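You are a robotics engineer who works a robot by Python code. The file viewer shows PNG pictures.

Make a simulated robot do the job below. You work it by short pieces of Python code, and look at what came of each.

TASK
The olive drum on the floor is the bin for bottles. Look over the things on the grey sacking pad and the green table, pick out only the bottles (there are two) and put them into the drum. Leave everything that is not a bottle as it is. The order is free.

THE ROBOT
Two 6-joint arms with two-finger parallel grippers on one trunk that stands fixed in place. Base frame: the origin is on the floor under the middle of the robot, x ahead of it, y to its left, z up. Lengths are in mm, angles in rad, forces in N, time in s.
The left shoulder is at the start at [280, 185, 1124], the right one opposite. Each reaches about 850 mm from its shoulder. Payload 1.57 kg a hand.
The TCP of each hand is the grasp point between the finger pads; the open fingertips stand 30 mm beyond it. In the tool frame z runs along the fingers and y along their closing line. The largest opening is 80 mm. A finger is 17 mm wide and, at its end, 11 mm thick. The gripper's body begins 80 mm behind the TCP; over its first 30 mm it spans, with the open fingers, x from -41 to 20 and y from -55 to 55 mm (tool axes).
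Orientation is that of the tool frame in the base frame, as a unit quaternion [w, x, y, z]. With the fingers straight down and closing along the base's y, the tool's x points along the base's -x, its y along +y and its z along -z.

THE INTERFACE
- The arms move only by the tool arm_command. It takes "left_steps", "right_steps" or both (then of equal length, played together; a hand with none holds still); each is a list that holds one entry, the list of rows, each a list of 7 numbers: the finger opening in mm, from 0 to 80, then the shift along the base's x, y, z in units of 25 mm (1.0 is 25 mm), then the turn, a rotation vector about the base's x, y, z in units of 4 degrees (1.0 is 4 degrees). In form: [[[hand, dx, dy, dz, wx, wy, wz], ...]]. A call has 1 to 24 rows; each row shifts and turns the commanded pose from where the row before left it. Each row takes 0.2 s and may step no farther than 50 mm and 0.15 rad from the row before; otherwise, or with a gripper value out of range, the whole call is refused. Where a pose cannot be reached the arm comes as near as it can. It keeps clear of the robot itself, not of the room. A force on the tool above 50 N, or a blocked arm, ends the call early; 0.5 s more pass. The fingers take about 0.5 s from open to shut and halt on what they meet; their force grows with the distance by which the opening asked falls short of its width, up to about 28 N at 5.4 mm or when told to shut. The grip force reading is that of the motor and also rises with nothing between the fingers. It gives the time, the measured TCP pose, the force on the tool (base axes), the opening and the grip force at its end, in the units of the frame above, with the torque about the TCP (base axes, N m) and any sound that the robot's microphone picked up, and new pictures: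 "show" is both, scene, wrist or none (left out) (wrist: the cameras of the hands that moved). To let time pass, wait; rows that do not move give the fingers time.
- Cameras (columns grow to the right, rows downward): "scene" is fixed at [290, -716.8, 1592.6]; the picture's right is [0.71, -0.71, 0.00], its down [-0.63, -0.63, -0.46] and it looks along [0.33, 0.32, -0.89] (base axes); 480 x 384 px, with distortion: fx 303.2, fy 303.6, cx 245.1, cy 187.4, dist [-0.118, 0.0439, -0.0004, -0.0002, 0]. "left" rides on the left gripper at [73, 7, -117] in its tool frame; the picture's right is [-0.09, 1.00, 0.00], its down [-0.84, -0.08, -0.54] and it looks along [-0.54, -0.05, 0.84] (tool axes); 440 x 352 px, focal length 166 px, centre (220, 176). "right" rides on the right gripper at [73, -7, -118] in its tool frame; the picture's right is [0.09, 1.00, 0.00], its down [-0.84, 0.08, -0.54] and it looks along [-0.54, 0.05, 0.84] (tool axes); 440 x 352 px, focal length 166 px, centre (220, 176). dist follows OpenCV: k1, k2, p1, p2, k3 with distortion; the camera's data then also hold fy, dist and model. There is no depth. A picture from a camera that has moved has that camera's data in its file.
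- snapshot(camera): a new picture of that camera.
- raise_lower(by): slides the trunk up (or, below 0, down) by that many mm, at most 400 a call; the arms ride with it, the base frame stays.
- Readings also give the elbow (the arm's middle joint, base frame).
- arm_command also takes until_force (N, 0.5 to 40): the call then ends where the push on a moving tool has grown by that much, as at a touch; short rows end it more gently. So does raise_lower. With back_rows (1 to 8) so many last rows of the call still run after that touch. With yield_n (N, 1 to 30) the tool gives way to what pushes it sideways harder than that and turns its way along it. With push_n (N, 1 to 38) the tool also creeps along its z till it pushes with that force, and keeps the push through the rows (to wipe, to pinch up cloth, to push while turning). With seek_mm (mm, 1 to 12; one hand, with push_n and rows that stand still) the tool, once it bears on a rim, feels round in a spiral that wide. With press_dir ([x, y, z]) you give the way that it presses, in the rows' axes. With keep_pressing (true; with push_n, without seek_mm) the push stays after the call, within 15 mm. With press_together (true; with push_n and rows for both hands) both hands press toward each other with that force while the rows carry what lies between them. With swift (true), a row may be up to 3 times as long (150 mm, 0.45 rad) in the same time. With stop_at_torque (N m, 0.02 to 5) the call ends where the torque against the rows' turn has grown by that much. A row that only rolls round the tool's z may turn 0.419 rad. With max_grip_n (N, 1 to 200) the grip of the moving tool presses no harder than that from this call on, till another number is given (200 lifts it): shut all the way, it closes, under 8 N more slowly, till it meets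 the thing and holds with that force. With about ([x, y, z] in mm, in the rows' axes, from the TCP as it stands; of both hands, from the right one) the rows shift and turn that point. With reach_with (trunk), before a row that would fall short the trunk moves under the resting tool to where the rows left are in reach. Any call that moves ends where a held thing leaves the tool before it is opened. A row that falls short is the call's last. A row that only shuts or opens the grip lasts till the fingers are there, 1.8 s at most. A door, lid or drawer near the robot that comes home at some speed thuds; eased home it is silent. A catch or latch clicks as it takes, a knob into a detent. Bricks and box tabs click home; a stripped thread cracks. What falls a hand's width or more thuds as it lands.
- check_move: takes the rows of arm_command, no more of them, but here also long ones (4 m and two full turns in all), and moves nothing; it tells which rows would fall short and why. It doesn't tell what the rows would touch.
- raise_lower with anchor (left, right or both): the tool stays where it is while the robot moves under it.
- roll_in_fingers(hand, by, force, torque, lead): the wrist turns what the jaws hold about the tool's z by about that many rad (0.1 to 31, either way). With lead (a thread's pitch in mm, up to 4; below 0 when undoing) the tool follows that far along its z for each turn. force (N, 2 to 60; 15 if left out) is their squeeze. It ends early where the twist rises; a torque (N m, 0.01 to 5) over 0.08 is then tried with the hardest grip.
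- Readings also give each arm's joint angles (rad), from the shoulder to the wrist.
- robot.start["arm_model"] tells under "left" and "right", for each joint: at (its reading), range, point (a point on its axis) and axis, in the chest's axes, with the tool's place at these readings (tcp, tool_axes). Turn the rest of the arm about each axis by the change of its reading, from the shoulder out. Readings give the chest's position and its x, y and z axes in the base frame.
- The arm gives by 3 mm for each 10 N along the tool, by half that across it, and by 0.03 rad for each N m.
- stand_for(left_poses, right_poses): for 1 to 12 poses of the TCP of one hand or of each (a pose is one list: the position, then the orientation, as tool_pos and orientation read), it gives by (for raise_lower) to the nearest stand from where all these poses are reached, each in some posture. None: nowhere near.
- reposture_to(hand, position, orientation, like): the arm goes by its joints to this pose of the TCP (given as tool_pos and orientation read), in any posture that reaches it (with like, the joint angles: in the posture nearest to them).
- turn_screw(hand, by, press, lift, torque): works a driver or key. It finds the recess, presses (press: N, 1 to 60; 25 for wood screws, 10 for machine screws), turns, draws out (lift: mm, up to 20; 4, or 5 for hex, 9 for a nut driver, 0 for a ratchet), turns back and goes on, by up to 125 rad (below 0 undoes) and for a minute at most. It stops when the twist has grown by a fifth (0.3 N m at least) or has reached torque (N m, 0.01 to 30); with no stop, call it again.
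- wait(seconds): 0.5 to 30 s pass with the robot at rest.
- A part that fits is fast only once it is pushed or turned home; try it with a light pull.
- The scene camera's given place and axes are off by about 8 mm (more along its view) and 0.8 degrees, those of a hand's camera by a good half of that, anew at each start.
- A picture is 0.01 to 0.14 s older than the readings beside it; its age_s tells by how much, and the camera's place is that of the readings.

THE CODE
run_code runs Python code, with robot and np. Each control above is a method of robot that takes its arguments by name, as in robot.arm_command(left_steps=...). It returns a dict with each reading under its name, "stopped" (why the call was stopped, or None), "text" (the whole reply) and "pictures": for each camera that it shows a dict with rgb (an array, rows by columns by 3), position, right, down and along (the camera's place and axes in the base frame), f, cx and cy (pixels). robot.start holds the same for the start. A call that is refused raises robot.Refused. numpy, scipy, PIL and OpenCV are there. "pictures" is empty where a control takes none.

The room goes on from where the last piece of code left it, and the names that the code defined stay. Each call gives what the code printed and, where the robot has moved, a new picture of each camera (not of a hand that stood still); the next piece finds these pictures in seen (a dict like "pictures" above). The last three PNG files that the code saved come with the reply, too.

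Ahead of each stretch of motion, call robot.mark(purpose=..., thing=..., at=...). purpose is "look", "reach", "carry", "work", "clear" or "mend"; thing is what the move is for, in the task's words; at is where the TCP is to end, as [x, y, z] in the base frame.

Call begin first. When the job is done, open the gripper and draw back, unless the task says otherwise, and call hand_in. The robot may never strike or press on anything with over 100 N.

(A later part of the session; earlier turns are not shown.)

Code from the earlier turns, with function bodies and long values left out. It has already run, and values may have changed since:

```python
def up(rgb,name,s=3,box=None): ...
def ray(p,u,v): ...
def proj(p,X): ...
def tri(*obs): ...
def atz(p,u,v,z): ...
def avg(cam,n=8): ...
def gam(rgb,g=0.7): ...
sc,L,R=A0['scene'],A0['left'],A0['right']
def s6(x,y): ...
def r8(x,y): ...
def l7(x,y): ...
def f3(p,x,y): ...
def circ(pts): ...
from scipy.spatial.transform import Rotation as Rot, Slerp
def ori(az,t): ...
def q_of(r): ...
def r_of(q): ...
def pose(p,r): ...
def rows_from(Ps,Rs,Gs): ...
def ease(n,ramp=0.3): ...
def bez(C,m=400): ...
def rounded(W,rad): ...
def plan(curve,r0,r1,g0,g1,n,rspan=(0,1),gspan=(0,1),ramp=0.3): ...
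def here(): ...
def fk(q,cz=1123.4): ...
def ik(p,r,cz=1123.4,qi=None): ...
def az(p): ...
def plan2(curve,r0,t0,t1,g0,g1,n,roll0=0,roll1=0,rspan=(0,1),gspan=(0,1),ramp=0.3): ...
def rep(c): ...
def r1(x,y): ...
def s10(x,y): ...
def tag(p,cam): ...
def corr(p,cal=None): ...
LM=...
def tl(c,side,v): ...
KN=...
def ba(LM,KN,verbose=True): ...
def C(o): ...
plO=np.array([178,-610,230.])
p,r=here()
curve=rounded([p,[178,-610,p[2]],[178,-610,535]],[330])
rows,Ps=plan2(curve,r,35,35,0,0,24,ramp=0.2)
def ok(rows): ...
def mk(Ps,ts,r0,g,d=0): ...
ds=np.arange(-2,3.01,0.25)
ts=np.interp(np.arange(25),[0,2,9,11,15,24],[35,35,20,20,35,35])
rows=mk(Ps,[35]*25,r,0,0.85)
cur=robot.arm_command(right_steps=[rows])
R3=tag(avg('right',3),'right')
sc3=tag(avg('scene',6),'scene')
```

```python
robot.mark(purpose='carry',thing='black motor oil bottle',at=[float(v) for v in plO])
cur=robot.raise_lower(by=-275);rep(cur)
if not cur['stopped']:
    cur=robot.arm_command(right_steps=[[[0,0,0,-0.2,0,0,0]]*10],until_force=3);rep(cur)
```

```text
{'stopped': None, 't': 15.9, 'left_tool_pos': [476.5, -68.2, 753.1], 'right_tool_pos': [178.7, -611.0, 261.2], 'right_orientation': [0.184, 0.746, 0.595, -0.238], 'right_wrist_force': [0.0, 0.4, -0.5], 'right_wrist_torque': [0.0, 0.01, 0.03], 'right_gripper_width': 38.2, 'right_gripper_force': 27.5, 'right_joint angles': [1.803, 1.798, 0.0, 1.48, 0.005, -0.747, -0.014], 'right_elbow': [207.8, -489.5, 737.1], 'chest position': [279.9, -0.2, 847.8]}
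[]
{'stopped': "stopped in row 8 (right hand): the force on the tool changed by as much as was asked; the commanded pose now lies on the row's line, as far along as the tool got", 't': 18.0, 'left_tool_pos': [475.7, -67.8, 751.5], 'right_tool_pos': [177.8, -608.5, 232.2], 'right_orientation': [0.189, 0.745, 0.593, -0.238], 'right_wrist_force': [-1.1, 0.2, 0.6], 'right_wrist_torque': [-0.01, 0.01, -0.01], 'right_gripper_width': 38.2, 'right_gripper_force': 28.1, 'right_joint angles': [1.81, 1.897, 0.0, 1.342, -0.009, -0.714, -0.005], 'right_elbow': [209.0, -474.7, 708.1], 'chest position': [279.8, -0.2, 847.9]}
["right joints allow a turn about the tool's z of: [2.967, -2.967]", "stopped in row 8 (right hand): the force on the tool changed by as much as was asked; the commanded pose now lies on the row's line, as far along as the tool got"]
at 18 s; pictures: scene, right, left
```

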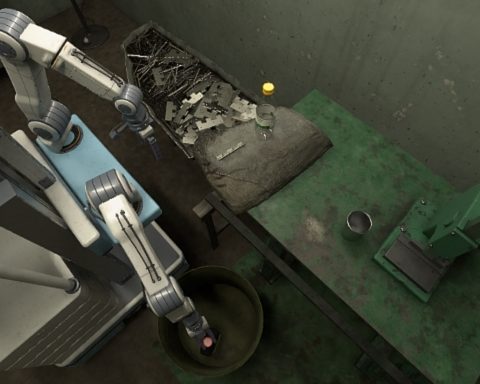

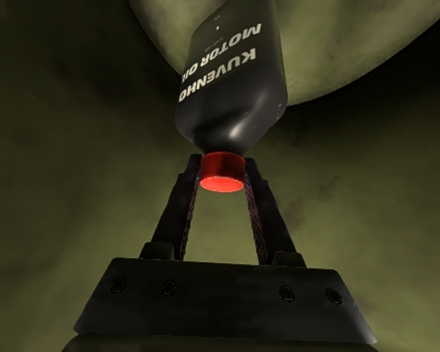

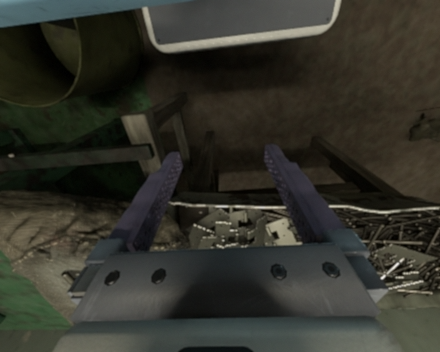

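```python
zdropO=cur['right_tool_pos'][2]
p,r=here();zt=r.as_matrix()[:,2]
out=np.array([205,-615,450.])
_,Ps=plan2(bez([p,p-55*zt+[0,0,30],out-[15,0,80],out]),r,35,35,70,70,8)
rows=[[70,0,0,0,0,0,0]]+mk(Ps,[35]*len(Ps),r,70,0)
assert ok(rows)
robot.mark(purpose='clear',thing='black motor oil bottle',at=[float(v) for v in out])
cur=robot.arm_command(right_steps=[rows]);rep(cur)
capC=np.array([784,-309,966.]);zc=ori(az(capC),35).as_matrix()[:,2];preC=capC-85*zc
def cyl(P): return np.array([np.hypot(P[0]-280,P[1]+185.3),az(P),P[2]])
def cart(Cc): Cc=np.atleast_2d(Cc);a=np.radians(Cc[:,1]);return np.c_[280.4+Cc[:,0]*np.cos(a),-185.3+Cc[:,0]*np.sin(a),Cc[:,2]]
p,r=here();print(cyl(p),cyl(preC))
curve=cart(bez([cyl(p),[450,-92,800],[420,-50,1090],cyl(preC)]));curve[0]=p;curve[-1]=preC
_,Ps=plan2(curve,r,35,35,70,70,24,ramp=0.2)
for P in Ps: print(P,ik(P,ori(az(P),35),848)[0])
print([float(d) for d in ds if ok(mk(Ps,[35]*25,r,70,d))])
```

```text
max step mm 35.3 rad 0.014
{'stopped': None, 't': 20.6, 'left_tool_pos': [475.7, -67.9, 751.5], 'right_tool_pos': [204.0, -615.4, 450.2], 'right_orientation': [0.189, 0.731, 0.614, -0.23], 'right_wrist_force': [1.0, 0.7, 0.7], 'right_wrist_torque': [0.02, 0.0, -0.01], 'right_gripper_width': 70.4, 'right_gripper_force': 0.1, 'right_joint angles': [1.737, 1.218, 0.0, 2.084, 0.014, -0.764, -0.007], 'right_elbow': [228.2, -500.8, 926.2], 'chest position': [279.8, -0.2, 848.0]}
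["right joints allow a turn about the tool's z of: [2.967, -2.967]"]
[ 436.76 -100.07  450.2 ] [ 470.2   -13.8  1035.63]
max step mm 47.7 rad 0.103
[ 204.  -615.4  450.2] [ 1.75  1.22  0.    2.09 -0.   -0.78 -0.  ]
[ 205.33 -615.85  457.85] [ 1.74  1.2   0.    2.1  -0.   -0.77 -0.  ]
[ 209.63 -617.33  479.88] [ 1.73  1.13  0.    2.15 -0.   -0.74 -0.  ]
[ 217.69 -619.53  513.69] [ 1.71  1.02  0.    2.21 -0.   -0.69 -0.  ]
[ 230.06 -622.01  555.29] [ 1.69  0.88  0.    2.27 -0.   -0.61 -0.  ]
[ 246.39 -624.18  599.83] [ 1.65  0.73  0.    2.31 -0.   -0.5  -0.  ]
[ 265.6  -625.53  643.49] [ 1.6   0.58  0.    2.33  0.   -0.38 -0.  ]
[ 287.46 -625.77  685.91] [ 1.55  0.45  0.    2.33  0.   -0.24 -0.  ]
[ 311.75 -624.59  726.97] [ 1.5   0.32  0.    2.31  0.   -0.1  -0.  ]
[ 338.28 -621.66  766.52] [ 1.44  0.22  0.    2.27 -0.    0.04 -0.  ]
[ 366.81 -616.65  804.44] [ 1.37  0.13  0.    2.22  0.    0.18 -0.  ]
[ 397.09 -609.23  840.57] [ 1.3   0.07  0.    2.16  0.    0.31 -0.  ]
[ 428.83 -599.07  874.72] [ 1.23  0.02  0.    2.08  0.    0.43 -0.  ]
[ 461.7  -585.87  906.69] [ 1.15 -0.02  0.    2.01  0.    0.54 -0.  ]
[ 495.34 -569.33  936.2 ] [ 1.06 -0.04  0.    1.93  0.    0.64 -0.  ]
[ 529.32 -549.21  962.96] [ 0.97 -0.05  0.    1.84  0.    0.73 -0.  ]
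[ 563.17 -525.3   986.6 ] [ 0.88 -0.05  0.    1.76  0.    0.81 -0.  ]
[ 596.35 -497.53 1006.68] [ 0.78 -0.04  0.    1.69  0.    0.88 -0.  ]
[ 628.28 -465.94 1022.73] [ 0.68 -0.03  0.    1.62  0.    0.94 -0.  ]
[ 658.33 -430.74 1034.25] [ 0.58 -0.01  0.    1.56  0.    0.98 -0.  ]
[ 685.8  -392.59 1040.77] [ 0.47  0.    0.    1.52  0.    1.   -0.  ]
[ 708.37 -355.49 1042.12] [ 0.38  0.02  0.    1.5   0.    1.01 -0.  ]
[ 724.49 -324.71 1039.92] [ 0.3   0.04  0.    1.49  0.    1.01 -0.  ]
[ 733.93 -304.51 1036.94] [ 0.26  0.04  0.    1.49  0.    1.   -0.  ]
[ 736.65 -297.37 1035.63] [ 0.24  0.05  0.    1.49  0.    0.99 -0.  ]
[-0.25, 0.0, 0.25]
at 21 s; pictures: scene, right
```

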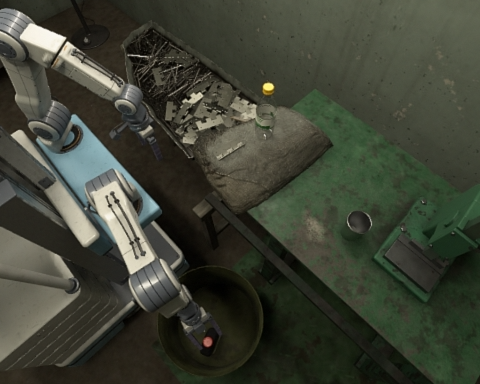

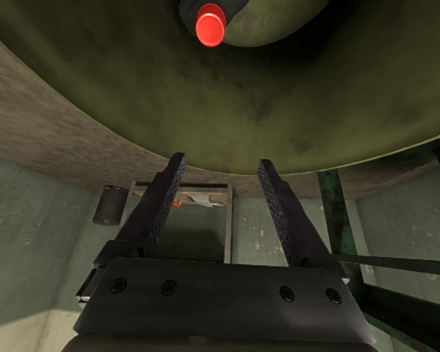

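```python
rows=mk(Ps,[35]*25,r,70,0)
robot.mark(purpose='reach',thing='clear bottle on the sacking pad',at=[float(v) for v in capC-11*zc])
cur=robot.arm_command(right_steps=[rows]);rep(cur)
R4=tag(avg('right'),'right');sc4=tag(avg('scene'),'scene');cur4=cur
up(gam(R4['rgb']),'r.png',8,(155,60,295,190))
up(gam(R4['rgb']),'r3.png',3)
up(gam(sc4['rgb']),'s.png',10,(210,30,320,150))
print((proj(corr(R4),[784,-309,974])+.5-[155,60])*8)
```

```text
{'stopped': None, 't': 25.8, 'left_tool_pos': [475.8, -67.8, 751.5], 'right_tool_pos': [739.5, -299.1, 1035.9], 'right_orientation': [0.299, 0.113, 0.947, -0.037], 'right_wrist_force': [0.0, -0.7, 0.0], 'right_wrist_torque': [0.01, -0.02, 0.0], 'right_gripper_width': 70.4, 'right_gripper_force': 0.1, 'right_joint angles': [0.241, 0.054, 0.0, 1.485, -0.002, 0.99, -0.003], 'right_elbow': [332.2, -196.7, 1171.8], 'chest position': [279.8, -0.1, 848.0]}
["right joints allow a turn about the tool's z of: [2.967, -2.967]"]
[[535.34 709.22]]
at 26 s; pictures: scene, right, r.png, r3.png, s.png
```

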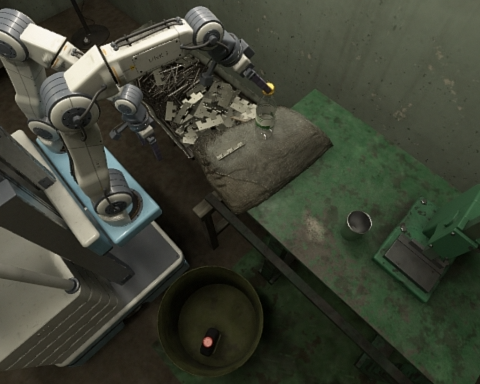

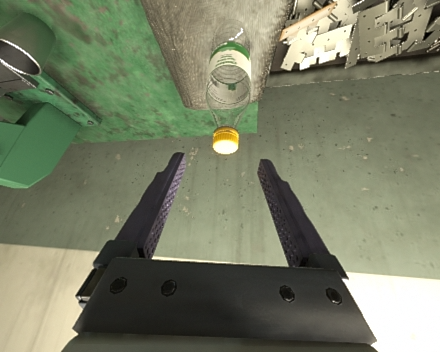

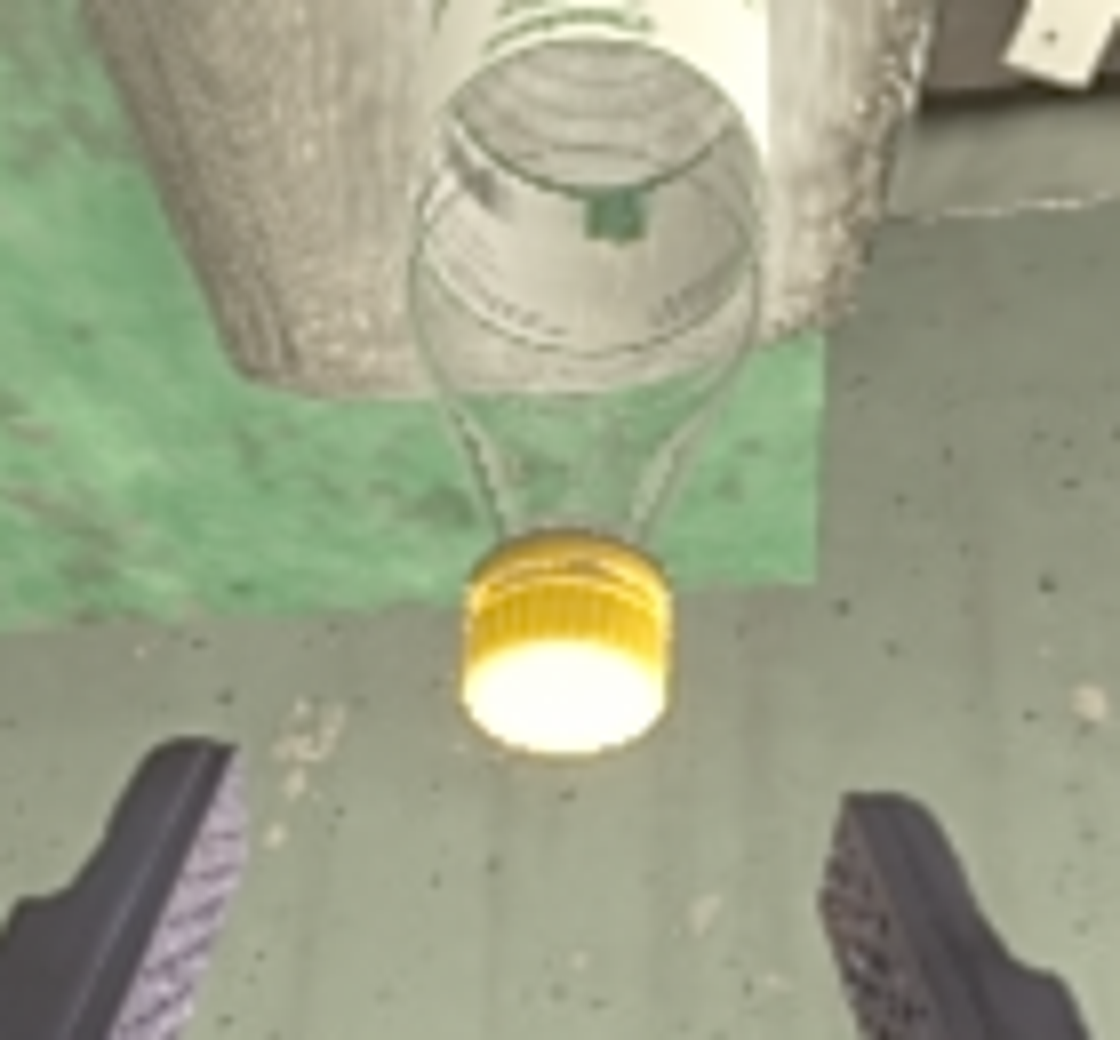

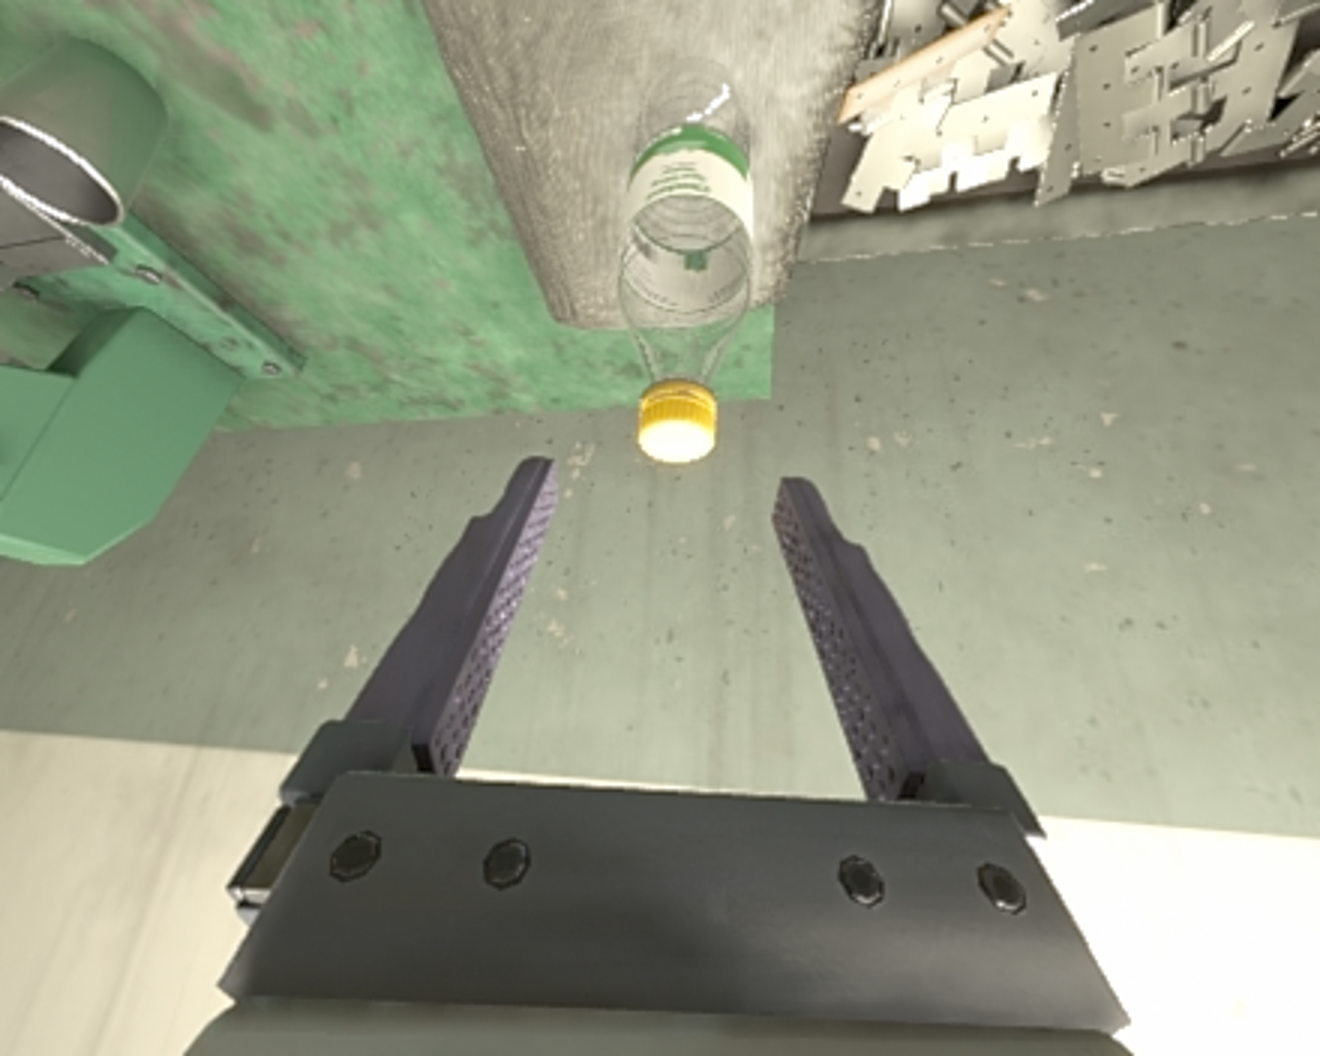

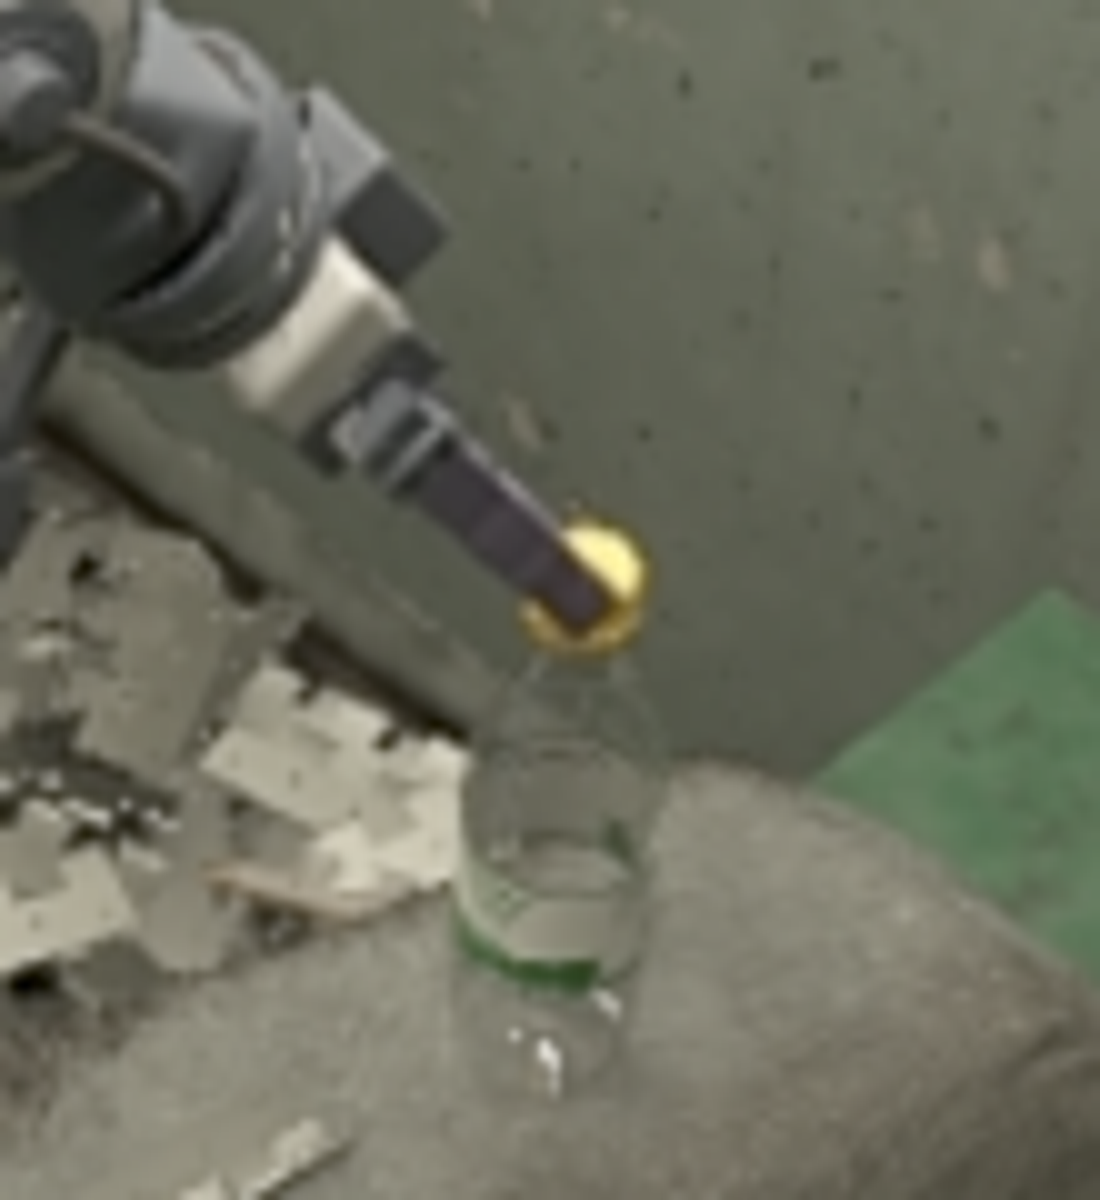

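```python
def r4(x,y): return (R4,155+x/8-.5,60+y/8-.5)
print(tri(C(s6(411,160)),C(r4(565,699))))
LM['capC']=[s6(411,160),r4(565,699)]
LM['label'].append(r4(590,203))
LM['bolt1'].append(f3(R4,270,368));LM['bolt2'].append(f3(R4,148,274))
LM['tcorner']=[s6(693,171),r4(815,582)]
KN.append(((sc4,210+59.5-.5,30+61.5-.5),tl(cur4,'right',[0,-43,30])))
CAL,XL=ba(LM,KN)
c=XL['capC'];print('dia',(668-463)/8/166*((c-corr(R4)['position'])@R4['along']))
print('base',tri(C(s6(380,445)),C(r8(930,335)),C(f3(R4,695,100))))
e=(c-R4['position']);e[2]=0;e/=np.linalg.norm(e)
for dz in (0,12,16,20): print(dz,(proj(corr(R4),c-15*e-[0,0,dz])+.5-[155,60])*8)
```

```text
(array([ 787.9, -305.4,  969.5]), [np.float64(0.4), np.float64(0.4)])
scene [-3.79 -3.65  0.95] [-0.34  0.07 -0.36]
left [-1.44  1.11  4.53] [-0.51 -0.51 -0.2 ]
right [ 2.08 -6.43  0.8 ] [-0.   -0.94  0.18]
capO [ 830.91 -610.46  892.11] [0.6, 0.4, 0.4]
dot [ 801.59 -609.13  717.5 ] [0.5, 0.5, 0.1, 0.2]
dot2 [ 801.4  -610.88  694.91] [0.5, 0.3, 0.3, 0.2]
cup [ 749.12 -730.22  764.87] [0.4, 0.4, 0.3]
padc [ 973.77 -486.15  678.69] [0.4, 0.5, 0.3]
press [ 727.69 -833.46  685.74] [0.5, 0.2, 0.5]
bolt1 [ 999.6  -847.56  704.29] [0.1, 0.4, 0.3]
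bolt2 [ 868.13 -847.39  703.22] [0.9, 0.1, 0.6]
plate [ 746.11 -851.5   713.89] [0.2, 0.5, 0.3, 1.3]
plate2 [  745.12 -1009.82   716.26] [0.2, 0.2, 0.3]
post [ 475.61 -285.89  490.28] [0.4, 0.5, 0.1]
post2 [ 475.72 -236.28  488.13] [0.7, 0.6, 0.5]
tray [ 568.56 -162.83  676.27] [1.3, 0.2, 0.8]
railend [ 539.74 -241.18  506.01] [0.2, 0.5, 0.6]
stain [ 682.46 -639.42  665.62] [1.3, 2.2, 0.2]
label [ 785.61 -305.41  865.26] [0.1, 0.5, 0.3]
capC [ 787.95 -305.26  969.84] [0.1, 0.1]
tcorner [1165.93 -252.44  667.28] [0.2, 0.2]
[[0.8, 0.5], [-1.0, -0.3], [1.4, -0.4], [-1.2, 0.2], [-0.5, -0.9], [0.3, -0.8]]
dia 32.06637852956616
base (array([ 781.1, -305.5,  752.9]), [np.float64(1.9), np.float64(1.7), np.float64(3.5)])
0 [[566.88 643.13]]
12 [[570.66 575.38]]
16 [[571.88 553.47]]
20 [[573.08 531.9 ]]
at 26 s; pictures: none, as the robot has not moved
```

```python
capC=XL['capC']-[0,0,10]
zc=ori(az(capC),35).as_matrix()[:,2]
gC=capC-10*zc;print(gC)
p,r=here()
rows,Ps=plan2(bez([p,gC-30*zc,gC]),r,35,35,70,50,6,gspan=(0.2,1))
rows+=[[0,0,0,0,0,0,0]]
robot.mark(purpose='reach',thing='clear bottle on the sacking pad',at=[float(v) for v in gC])
cur=robot.arm_command(right_steps=[rows]);rep(cur)
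R5=tag(avg('right',3),'right');up(gam(R5['rgb']),'r.png',3)
up(gam(avg('scene',3)['rgb']),'s.png',10,(210,30,320,150))
```

```text
[ 782.37 -303.94  968.04]
max step mm 16.8 rad 0.004
{'stopped': None, 't': 28.1, 'left_tool_pos': [475.7, -67.8, 751.5], 'right_tool_pos': [782.2, -303.3, 965.8], 'right_orientation': [0.298, 0.109, 0.948, -0.032], 'right_wrist_force': [0.1, -0.2, 0.5], 'right_wrist_torque': [0.04, 0.03, 0.0], 'right_gripper_width': 30.3, 'right_gripper_force': 28.2, 'right_joint angles': [0.234, 0.18, 0.0, 1.56, 0.009, 0.792, -0.007], 'right_elbow': [369.2, -207.2, 1164.8], 'chest position': [279.9, -0.1, 848.0]}
["right joints allow a turn about the tool's z of: [2.967, -2.967]"]
at 28 s; pictures: scene, right, r.png, s.png
```

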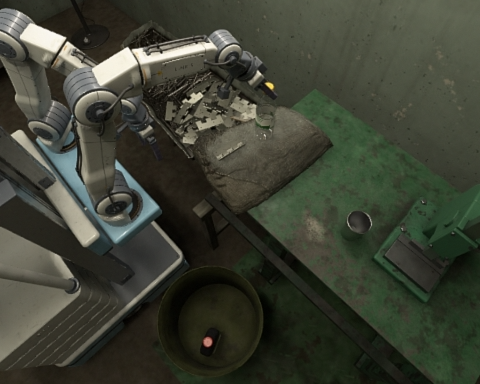

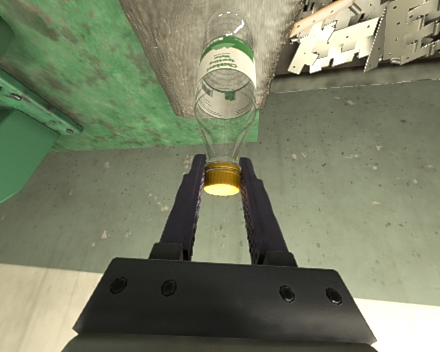

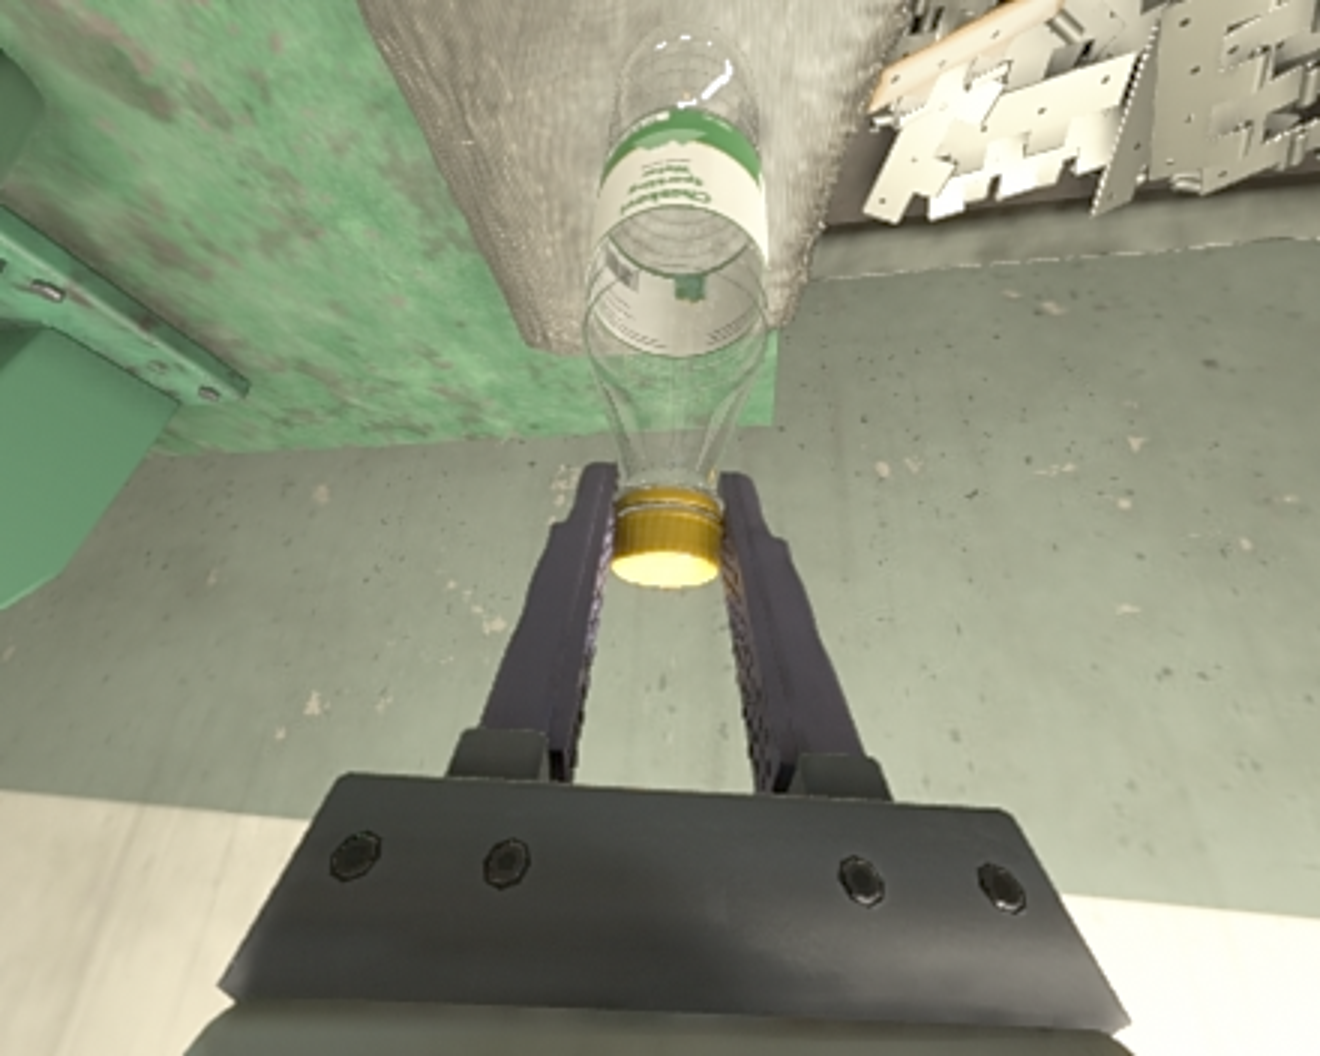

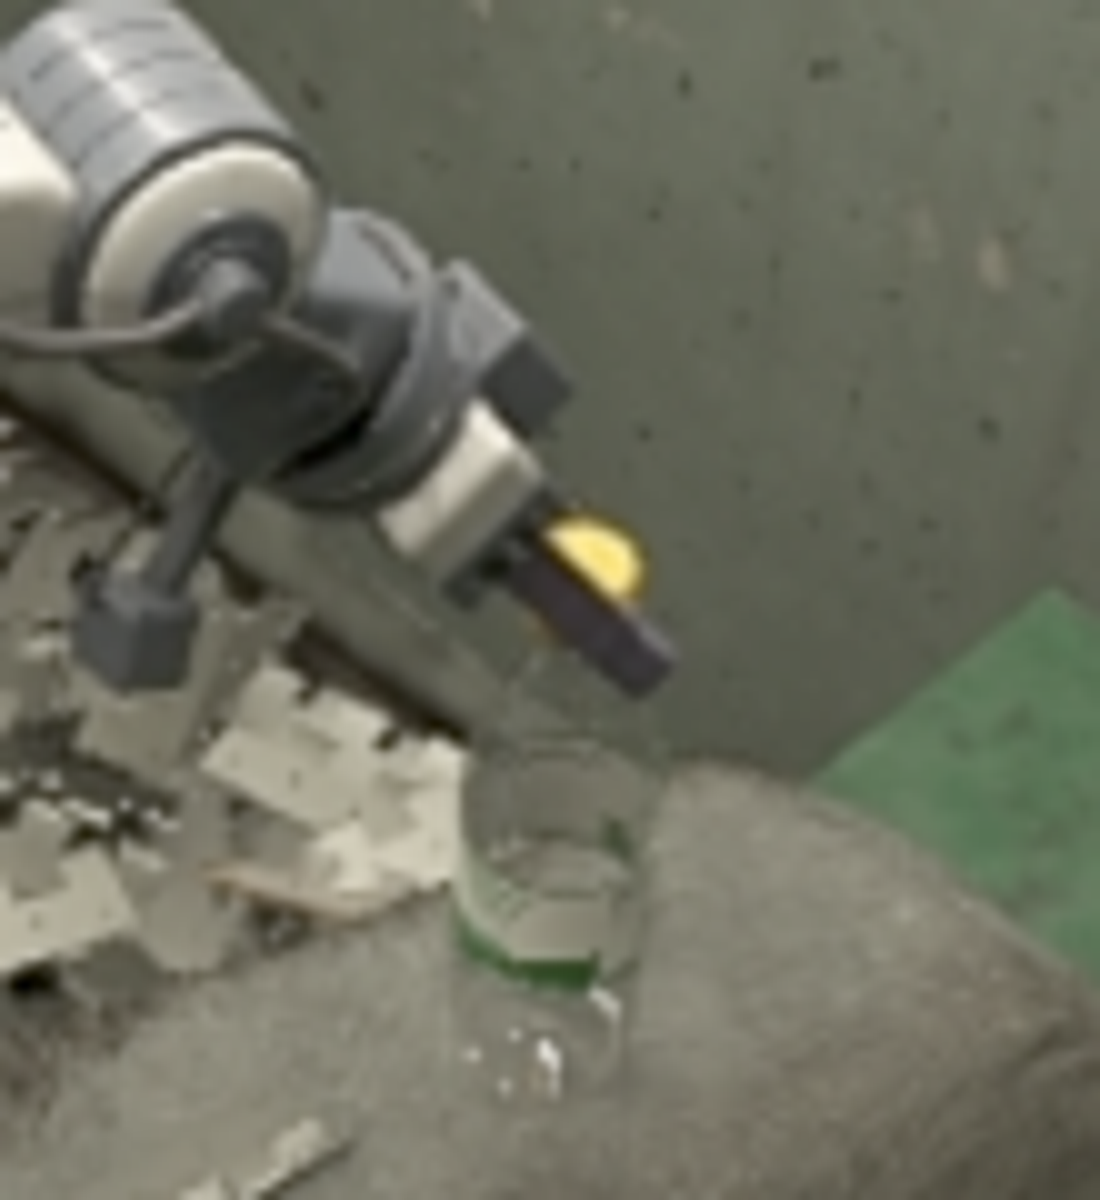

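```python
plC=np.array([315,-615,224.])
p,r=here();c0=cyl(p);c1=cyl(plC)
k=np.radians(1)*470
W=[[c0[0],c0[1]*k,p[2]],[c0[0]-3,c0[1]*k,p[2]+62],[c1[0],c1[1]*k,p[2]+62],[c1[0],c1[1]*k,620]]
cv=rounded(W,[45,270]);cv=np.stack([np.interp(np.linspace(0,len(cv)-1,3000),np.arange(len(cv)),cv[:,j]) for j in range(3)],1)
cv[:,1]/=k;curve=cart(cv);curve+=p-curve[0]
_,Ps=plan2(curve,r,35,35,0,0,24,ramp=0.22)
for P in Ps: print(P,ik(P,ori(az(P),35),848)[0])
ds=np.arange(-1.5,1.51,0.15)
good=[round(float(d),2) for d in ds if ok(mk(Ps,[35]*25,r,0,d))];print(good)
```

```text
max step mm 47.2 rad 0.101
[ 782.2 -303.3  965.8] [ 0.23  0.18  0.    1.56  0.    0.79 -0.  ]
[ 781.87 -303.22  972.8 ] [ 0.23  0.18  0.    1.54  0.    0.81 -0.  ]
[ 780.66 -303.68  993.13] [ 0.23  0.17  0.    1.48  0.    0.88 -0.  ]
[ 773.69 -317.96 1019.81] [ 0.26  0.17  0.    1.39  0.    0.97 -0.  ]
[ 756.99 -353.58 1027.8 ] [ 0.34  0.16  0.    1.38  0.    0.99 -0.  ]
[ 734.43 -393.65 1027.8 ] [ 0.43  0.14  0.    1.41  0.    0.99 -0.  ]
[ 707.47 -432.46 1027.8 ] [ 0.52  0.12  0.    1.43  0.    0.98 -0.  ]
[ 676.91 -468.49 1027.8 ] [ 0.62  0.1   0.    1.46  0.    0.98 -0.  ]
[ 642.97 -501.37 1027.8 ] [ 0.72  0.08  0.    1.48  0.    0.97 -0.  ]
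[ 605.96 -530.73 1027.8 ] [ 0.82  0.06  0.    1.5   0.    0.97 -0.  ]
[ 566.18 -556.23 1027.8 ] [ 0.91  0.04  0.    1.53  0.    0.96 -0.  ]
[ 524.07 -577.53 1025.82] [ 1.02  0.02  0.    1.56  0.    0.95 -0.  ]
[ 480.55 -594.19 1018.27] [ 1.12 -0.01  0.    1.61  0.    0.93 -0.  ]
[ 437.39 -605.88 1003.22] [ 1.21 -0.03  0.    1.69  0.    0.87 -0.  ]
[ 397.56 -612.67  978.95] [ 1.3  -0.04  0.    1.79 -0.    0.79 -0.  ]
[ 364.66 -615.48  945.32] [ 1.38 -0.05  0.    1.91 -0.    0.67 -0.  ]
[ 340.86 -615.95  904.6 ] [ 1.43 -0.03  0.    2.03 -0.    0.53 -0.  ]
[ 325.74 -615.57  859.89] [ 1.47  0.02  0.    2.14 -0.    0.37 -0.  ]
[ 317.58 -615.14  813.36] [ 1.48  0.09  0.    2.23 -0.    0.2  -0.  ]
[ 314.7  -614.95  766.2 ] [ 1.49  0.2   0.    2.3  -0.    0.03 -0.  ]
[ 314.62 -614.94  720.2 ] [ 1.49  0.32  0.    2.35 -0.   -0.14 -0.  ]
[ 314.62 -614.94  679.41] [ 1.49  0.45  0.    2.37 -0.   -0.29 -0.  ]
[ 314.62 -614.94  647.41] [ 1.49  0.56  0.    2.37 -0.   -0.39 -0.  ]
[ 314.62 -614.94  627.01] [ 1.49  0.63  0.    2.36 -0.   -0.45 -0.  ]
[ 314.62 -614.94  620.  ] [ 1.49  0.65  0.    2.36 -0.   -0.47 -0.  ]
[-0.15, -0.0, 0.15, 0.3, 0.45, 0.6, 0.75, 0.9]
at 28 s; pictures: scene
```

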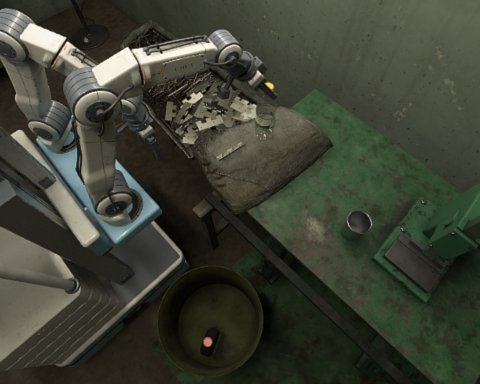

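```python
rows=mk(Ps,[35]*25,r,0,0.37)
robot.mark(purpose='carry',thing='clear bottle',at=[float(v) for v in plC])
cur=robot.arm_command(right_steps=[rows]);rep(cur)
R6=tag(avg('right',4),'right');up(gam(R6['rgb']),'r.png',3)
sc6=tag(avg('scene',6),'scene');up(gam(sc6['rgb']),'s.png',7,(140,240,300,384))
```

```text
{'stopped': None, 't': 33.5, 'left_tool_pos': [475.8, -67.9, 751.5], 'right_tool_pos': [314.7, -614.6, 621.4], 'right_orientation': [0.223, 0.647, 0.7, -0.205], 'right_wrist_force': [-0.4, -0.2, -0.2], 'right_wrist_torque': [0.0, 0.01, 0.03], 'right_gripper_width': 30.3, 'right_gripper_force': 28.5, 'right_joint angles': [1.491, 0.646, 0.0, 2.356, -0.002, -0.476, 0.003], 'right_elbow': [298.3, -410.8, 1091.5], 'chest position': [279.9, -0.2, 848.0]}
["right joints allow a turn about the tool's z of: [2.967, -2.967]"]
at 33 s; pictures: scene, right, r.png, s.png
```

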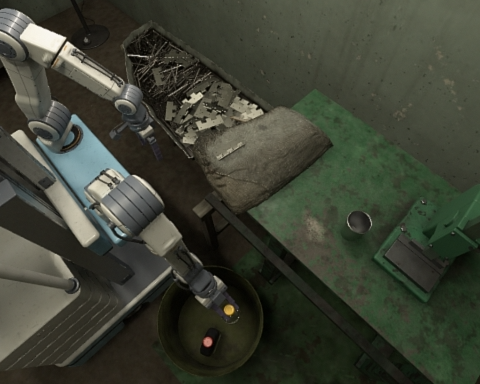

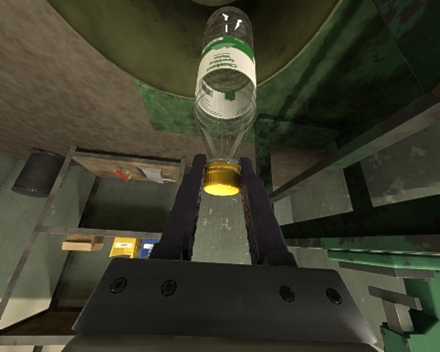

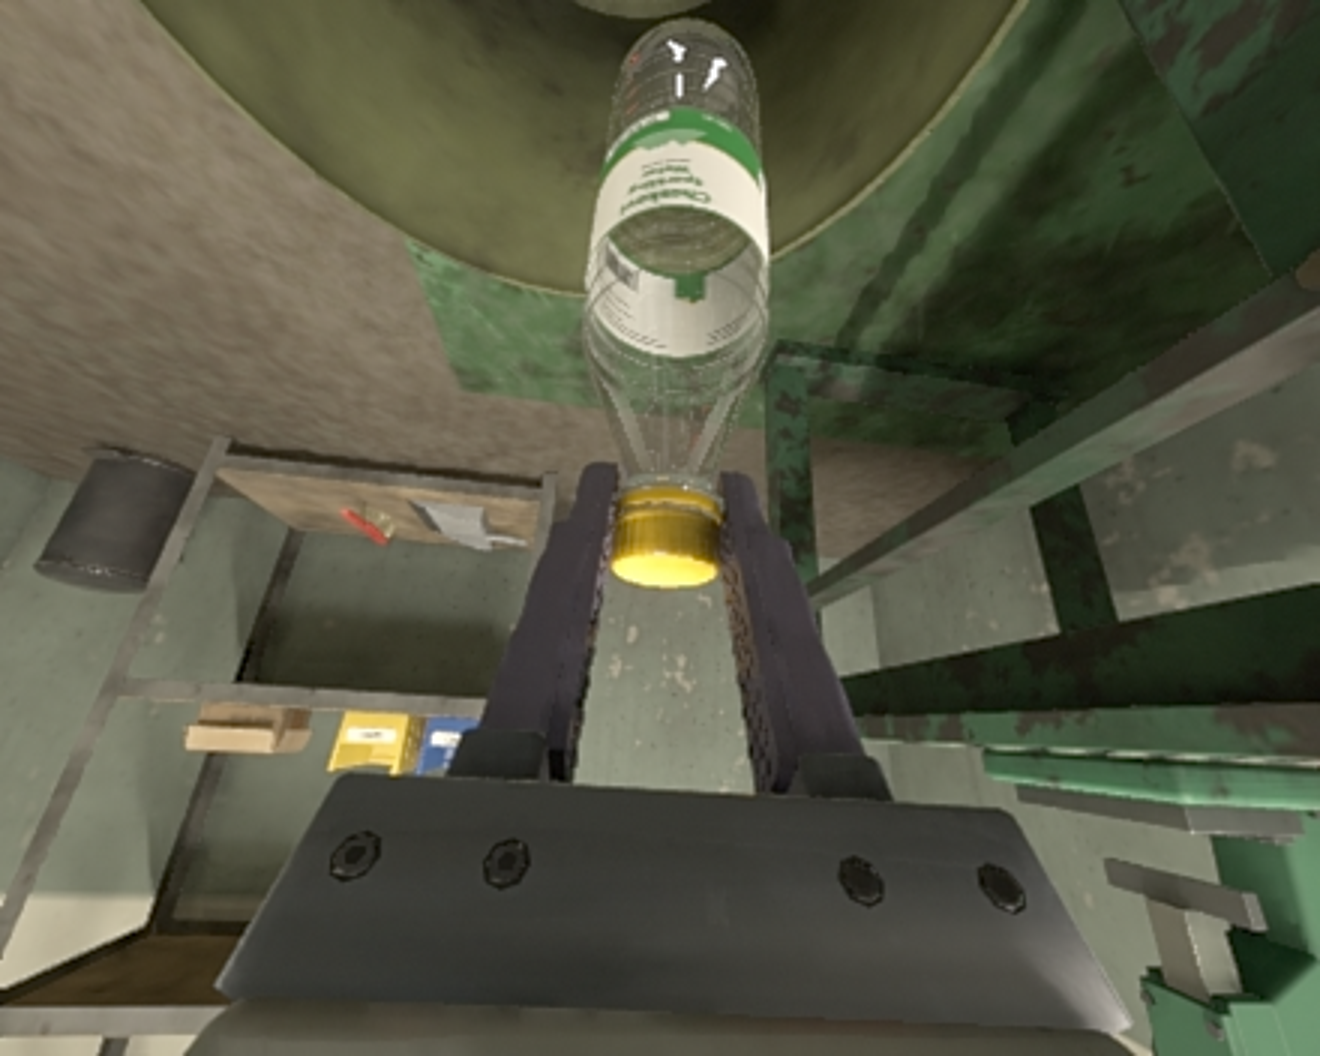

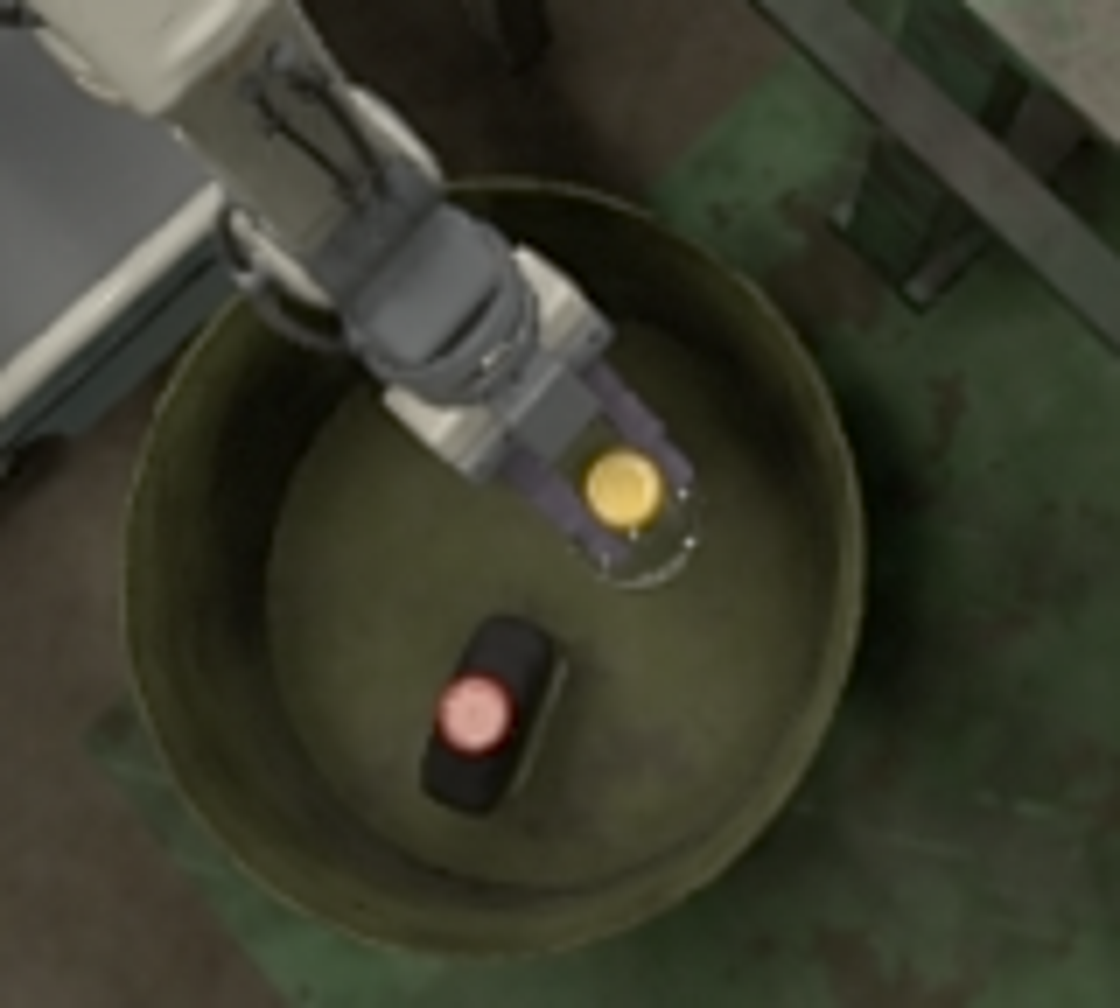

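```python
p,r=here()
for dz in (200,210,220,230): print(dz,atz(*C(f3(R6,692,18)),p[2]-dz)-p)
_,Ps=plan2([p,[315,-615,252]],r,35,35,0,0,12,ramp=0.35)
rows=mk(Ps,np.linspace(35,35.8,13),r,0,0.2)
assert ok(rows)
robot.mark(purpose='carry',thing='clear bottle',at=[float(v) for v in plC])
cur=robot.arm_command(right_steps=[rows]);rep(cur)
if not cur['stopped']:
    cur=robot.arm_command(right_steps=[[[0,0,0,-0.2,0,0,0]]*11],until_force=3);rep(cur)
```

```text
200 [  -4.8   26.8 -200. ]
210 [  -4.4   22.7 -210. ]
220 [  -3.9   18.7 -220. ]
230 [  -3.4   14.6 -230. ]
max step mm 41.1 rad 0.005
{'stopped': None, 't': 36.3, 'left_tool_pos': [475.8, -67.9, 751.5], 'right_tool_pos': [313.4, -614.7, 252.2], 'right_orientation': [0.226, 0.643, 0.702, -0.207], 'right_wrist_force': [0.2, -0.6, -0.3], 'right_wrist_torque': [-0.02, 0.0, 0.01], 'right_gripper_width': 30.3, 'right_gripper_force': 27.8, 'right_joint angles': [1.497, 1.834, 0.0, 1.457, -0.012, -0.777, -0.002], 'right_elbow': [302.4, -494.5, 727.2], 'chest position': [279.9, -0.2, 848.0]}
["right joints allow a turn about the tool's z of: [2.967, -2.967]"]
{'stopped': "stopped in row 9 (right hand): the force on the tool changed by as much as was asked; the commanded pose now lies on the row's line, as far along as the tool got", 't': 38.6, 'left_tool_pos': [475.7, -67.8, 751.3], 'right_tool_pos': [314.3, -615.5, 217.0], 'right_orientation': [0.227, 0.643, 0.701, -0.208], 'right_wrist_force': [0.3, 0.5, -0.6], 'right_wrist_torque': [-0.06, 0.01, -0.01], 'right_gripper_width': 30.3, 'right_gripper_force': 28.8, 'right_joint angles': [1.496, 1.951, 0.0, 1.288, -0.014, -0.724, -0.002], 'right_elbow': [300.6, -474.4, 691.9], 'chest position': [279.9, -0.2, 847.8]}
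["right joints allow a turn about the tool's z of: [2.967, -2.967]", "stopped in row 9 (right hand): the force on the tool changed by as much as was asked; the commanded pose now lies on the row's line, as far along as the tool got"]
at 39 s; pictures: scene, right
```

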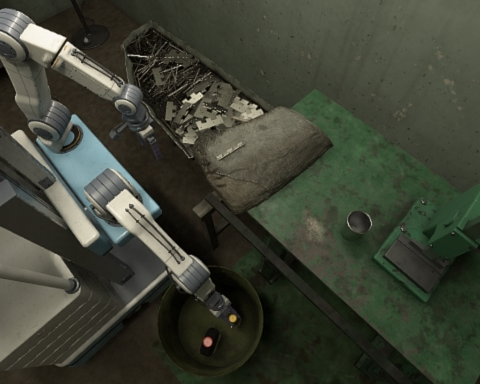

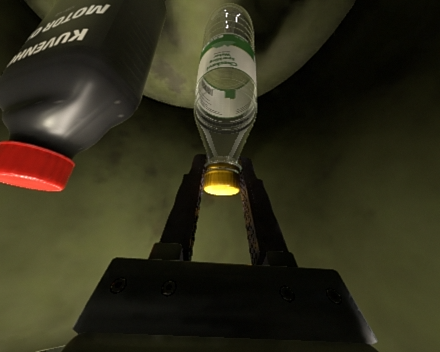

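```python
p,r=here();zt=r.as_matrix()[:,2]
out=np.array([310,-580,560.])
_,Ps=plan2(bez([p,p-60*zt+[0,0,30],out-[0,0,150],out]),r,35,35,70,70,12)
rows=[[64,0,0,0,0,0,0]]+mk(Ps,[35.8]*len(Ps),r,np.interp(np.arange(13),[0,3,6,12],[64,64,80,80]),0.2)
assert ok(rows)
robot.mark(purpose='clear',thing='clear bottle',at=[float(v) for v in out])
cur=robot.arm_command(right_steps=[rows]);rep(cur)
sc7=tag(avg('scene',8),'scene');up(gam(sc7['rgb']),'s.png',7,(140,240,300,384))
up(np.hstack([gam(sc['rgb']),gam(sc7['rgb'])]),'cmp.png',2)
```

```text
max step mm 36.8 rad 0.017
{'stopped': None, 't': 42.0, 'left_tool_pos': [475.8, -67.9, 751.4], 'right_tool_pos': [310.6, -581.2, 560.4], 'right_orientation': [0.226, 0.645, 0.7, -0.208], 'right_wrist_force': [-0.7, -0.7, -0.6], 'right_wrist_torque': [0.01, 0.0, -0.03], 'right_gripper_width': 79.9, 'right_gripper_force': 0.1, 'right_joint angles': [1.499, 0.857, 0.0, 2.429, -0.007, -0.768, -0.002], 'right_elbow': [297.1, -454.3, 1034.3], 'chest position': [279.9, -0.2, 848.0]}
["right joints allow a turn about the tool's z of: [2.967, -2.967]"]
at 42 s; pictures: scene, right, s.png, cmp.png
```

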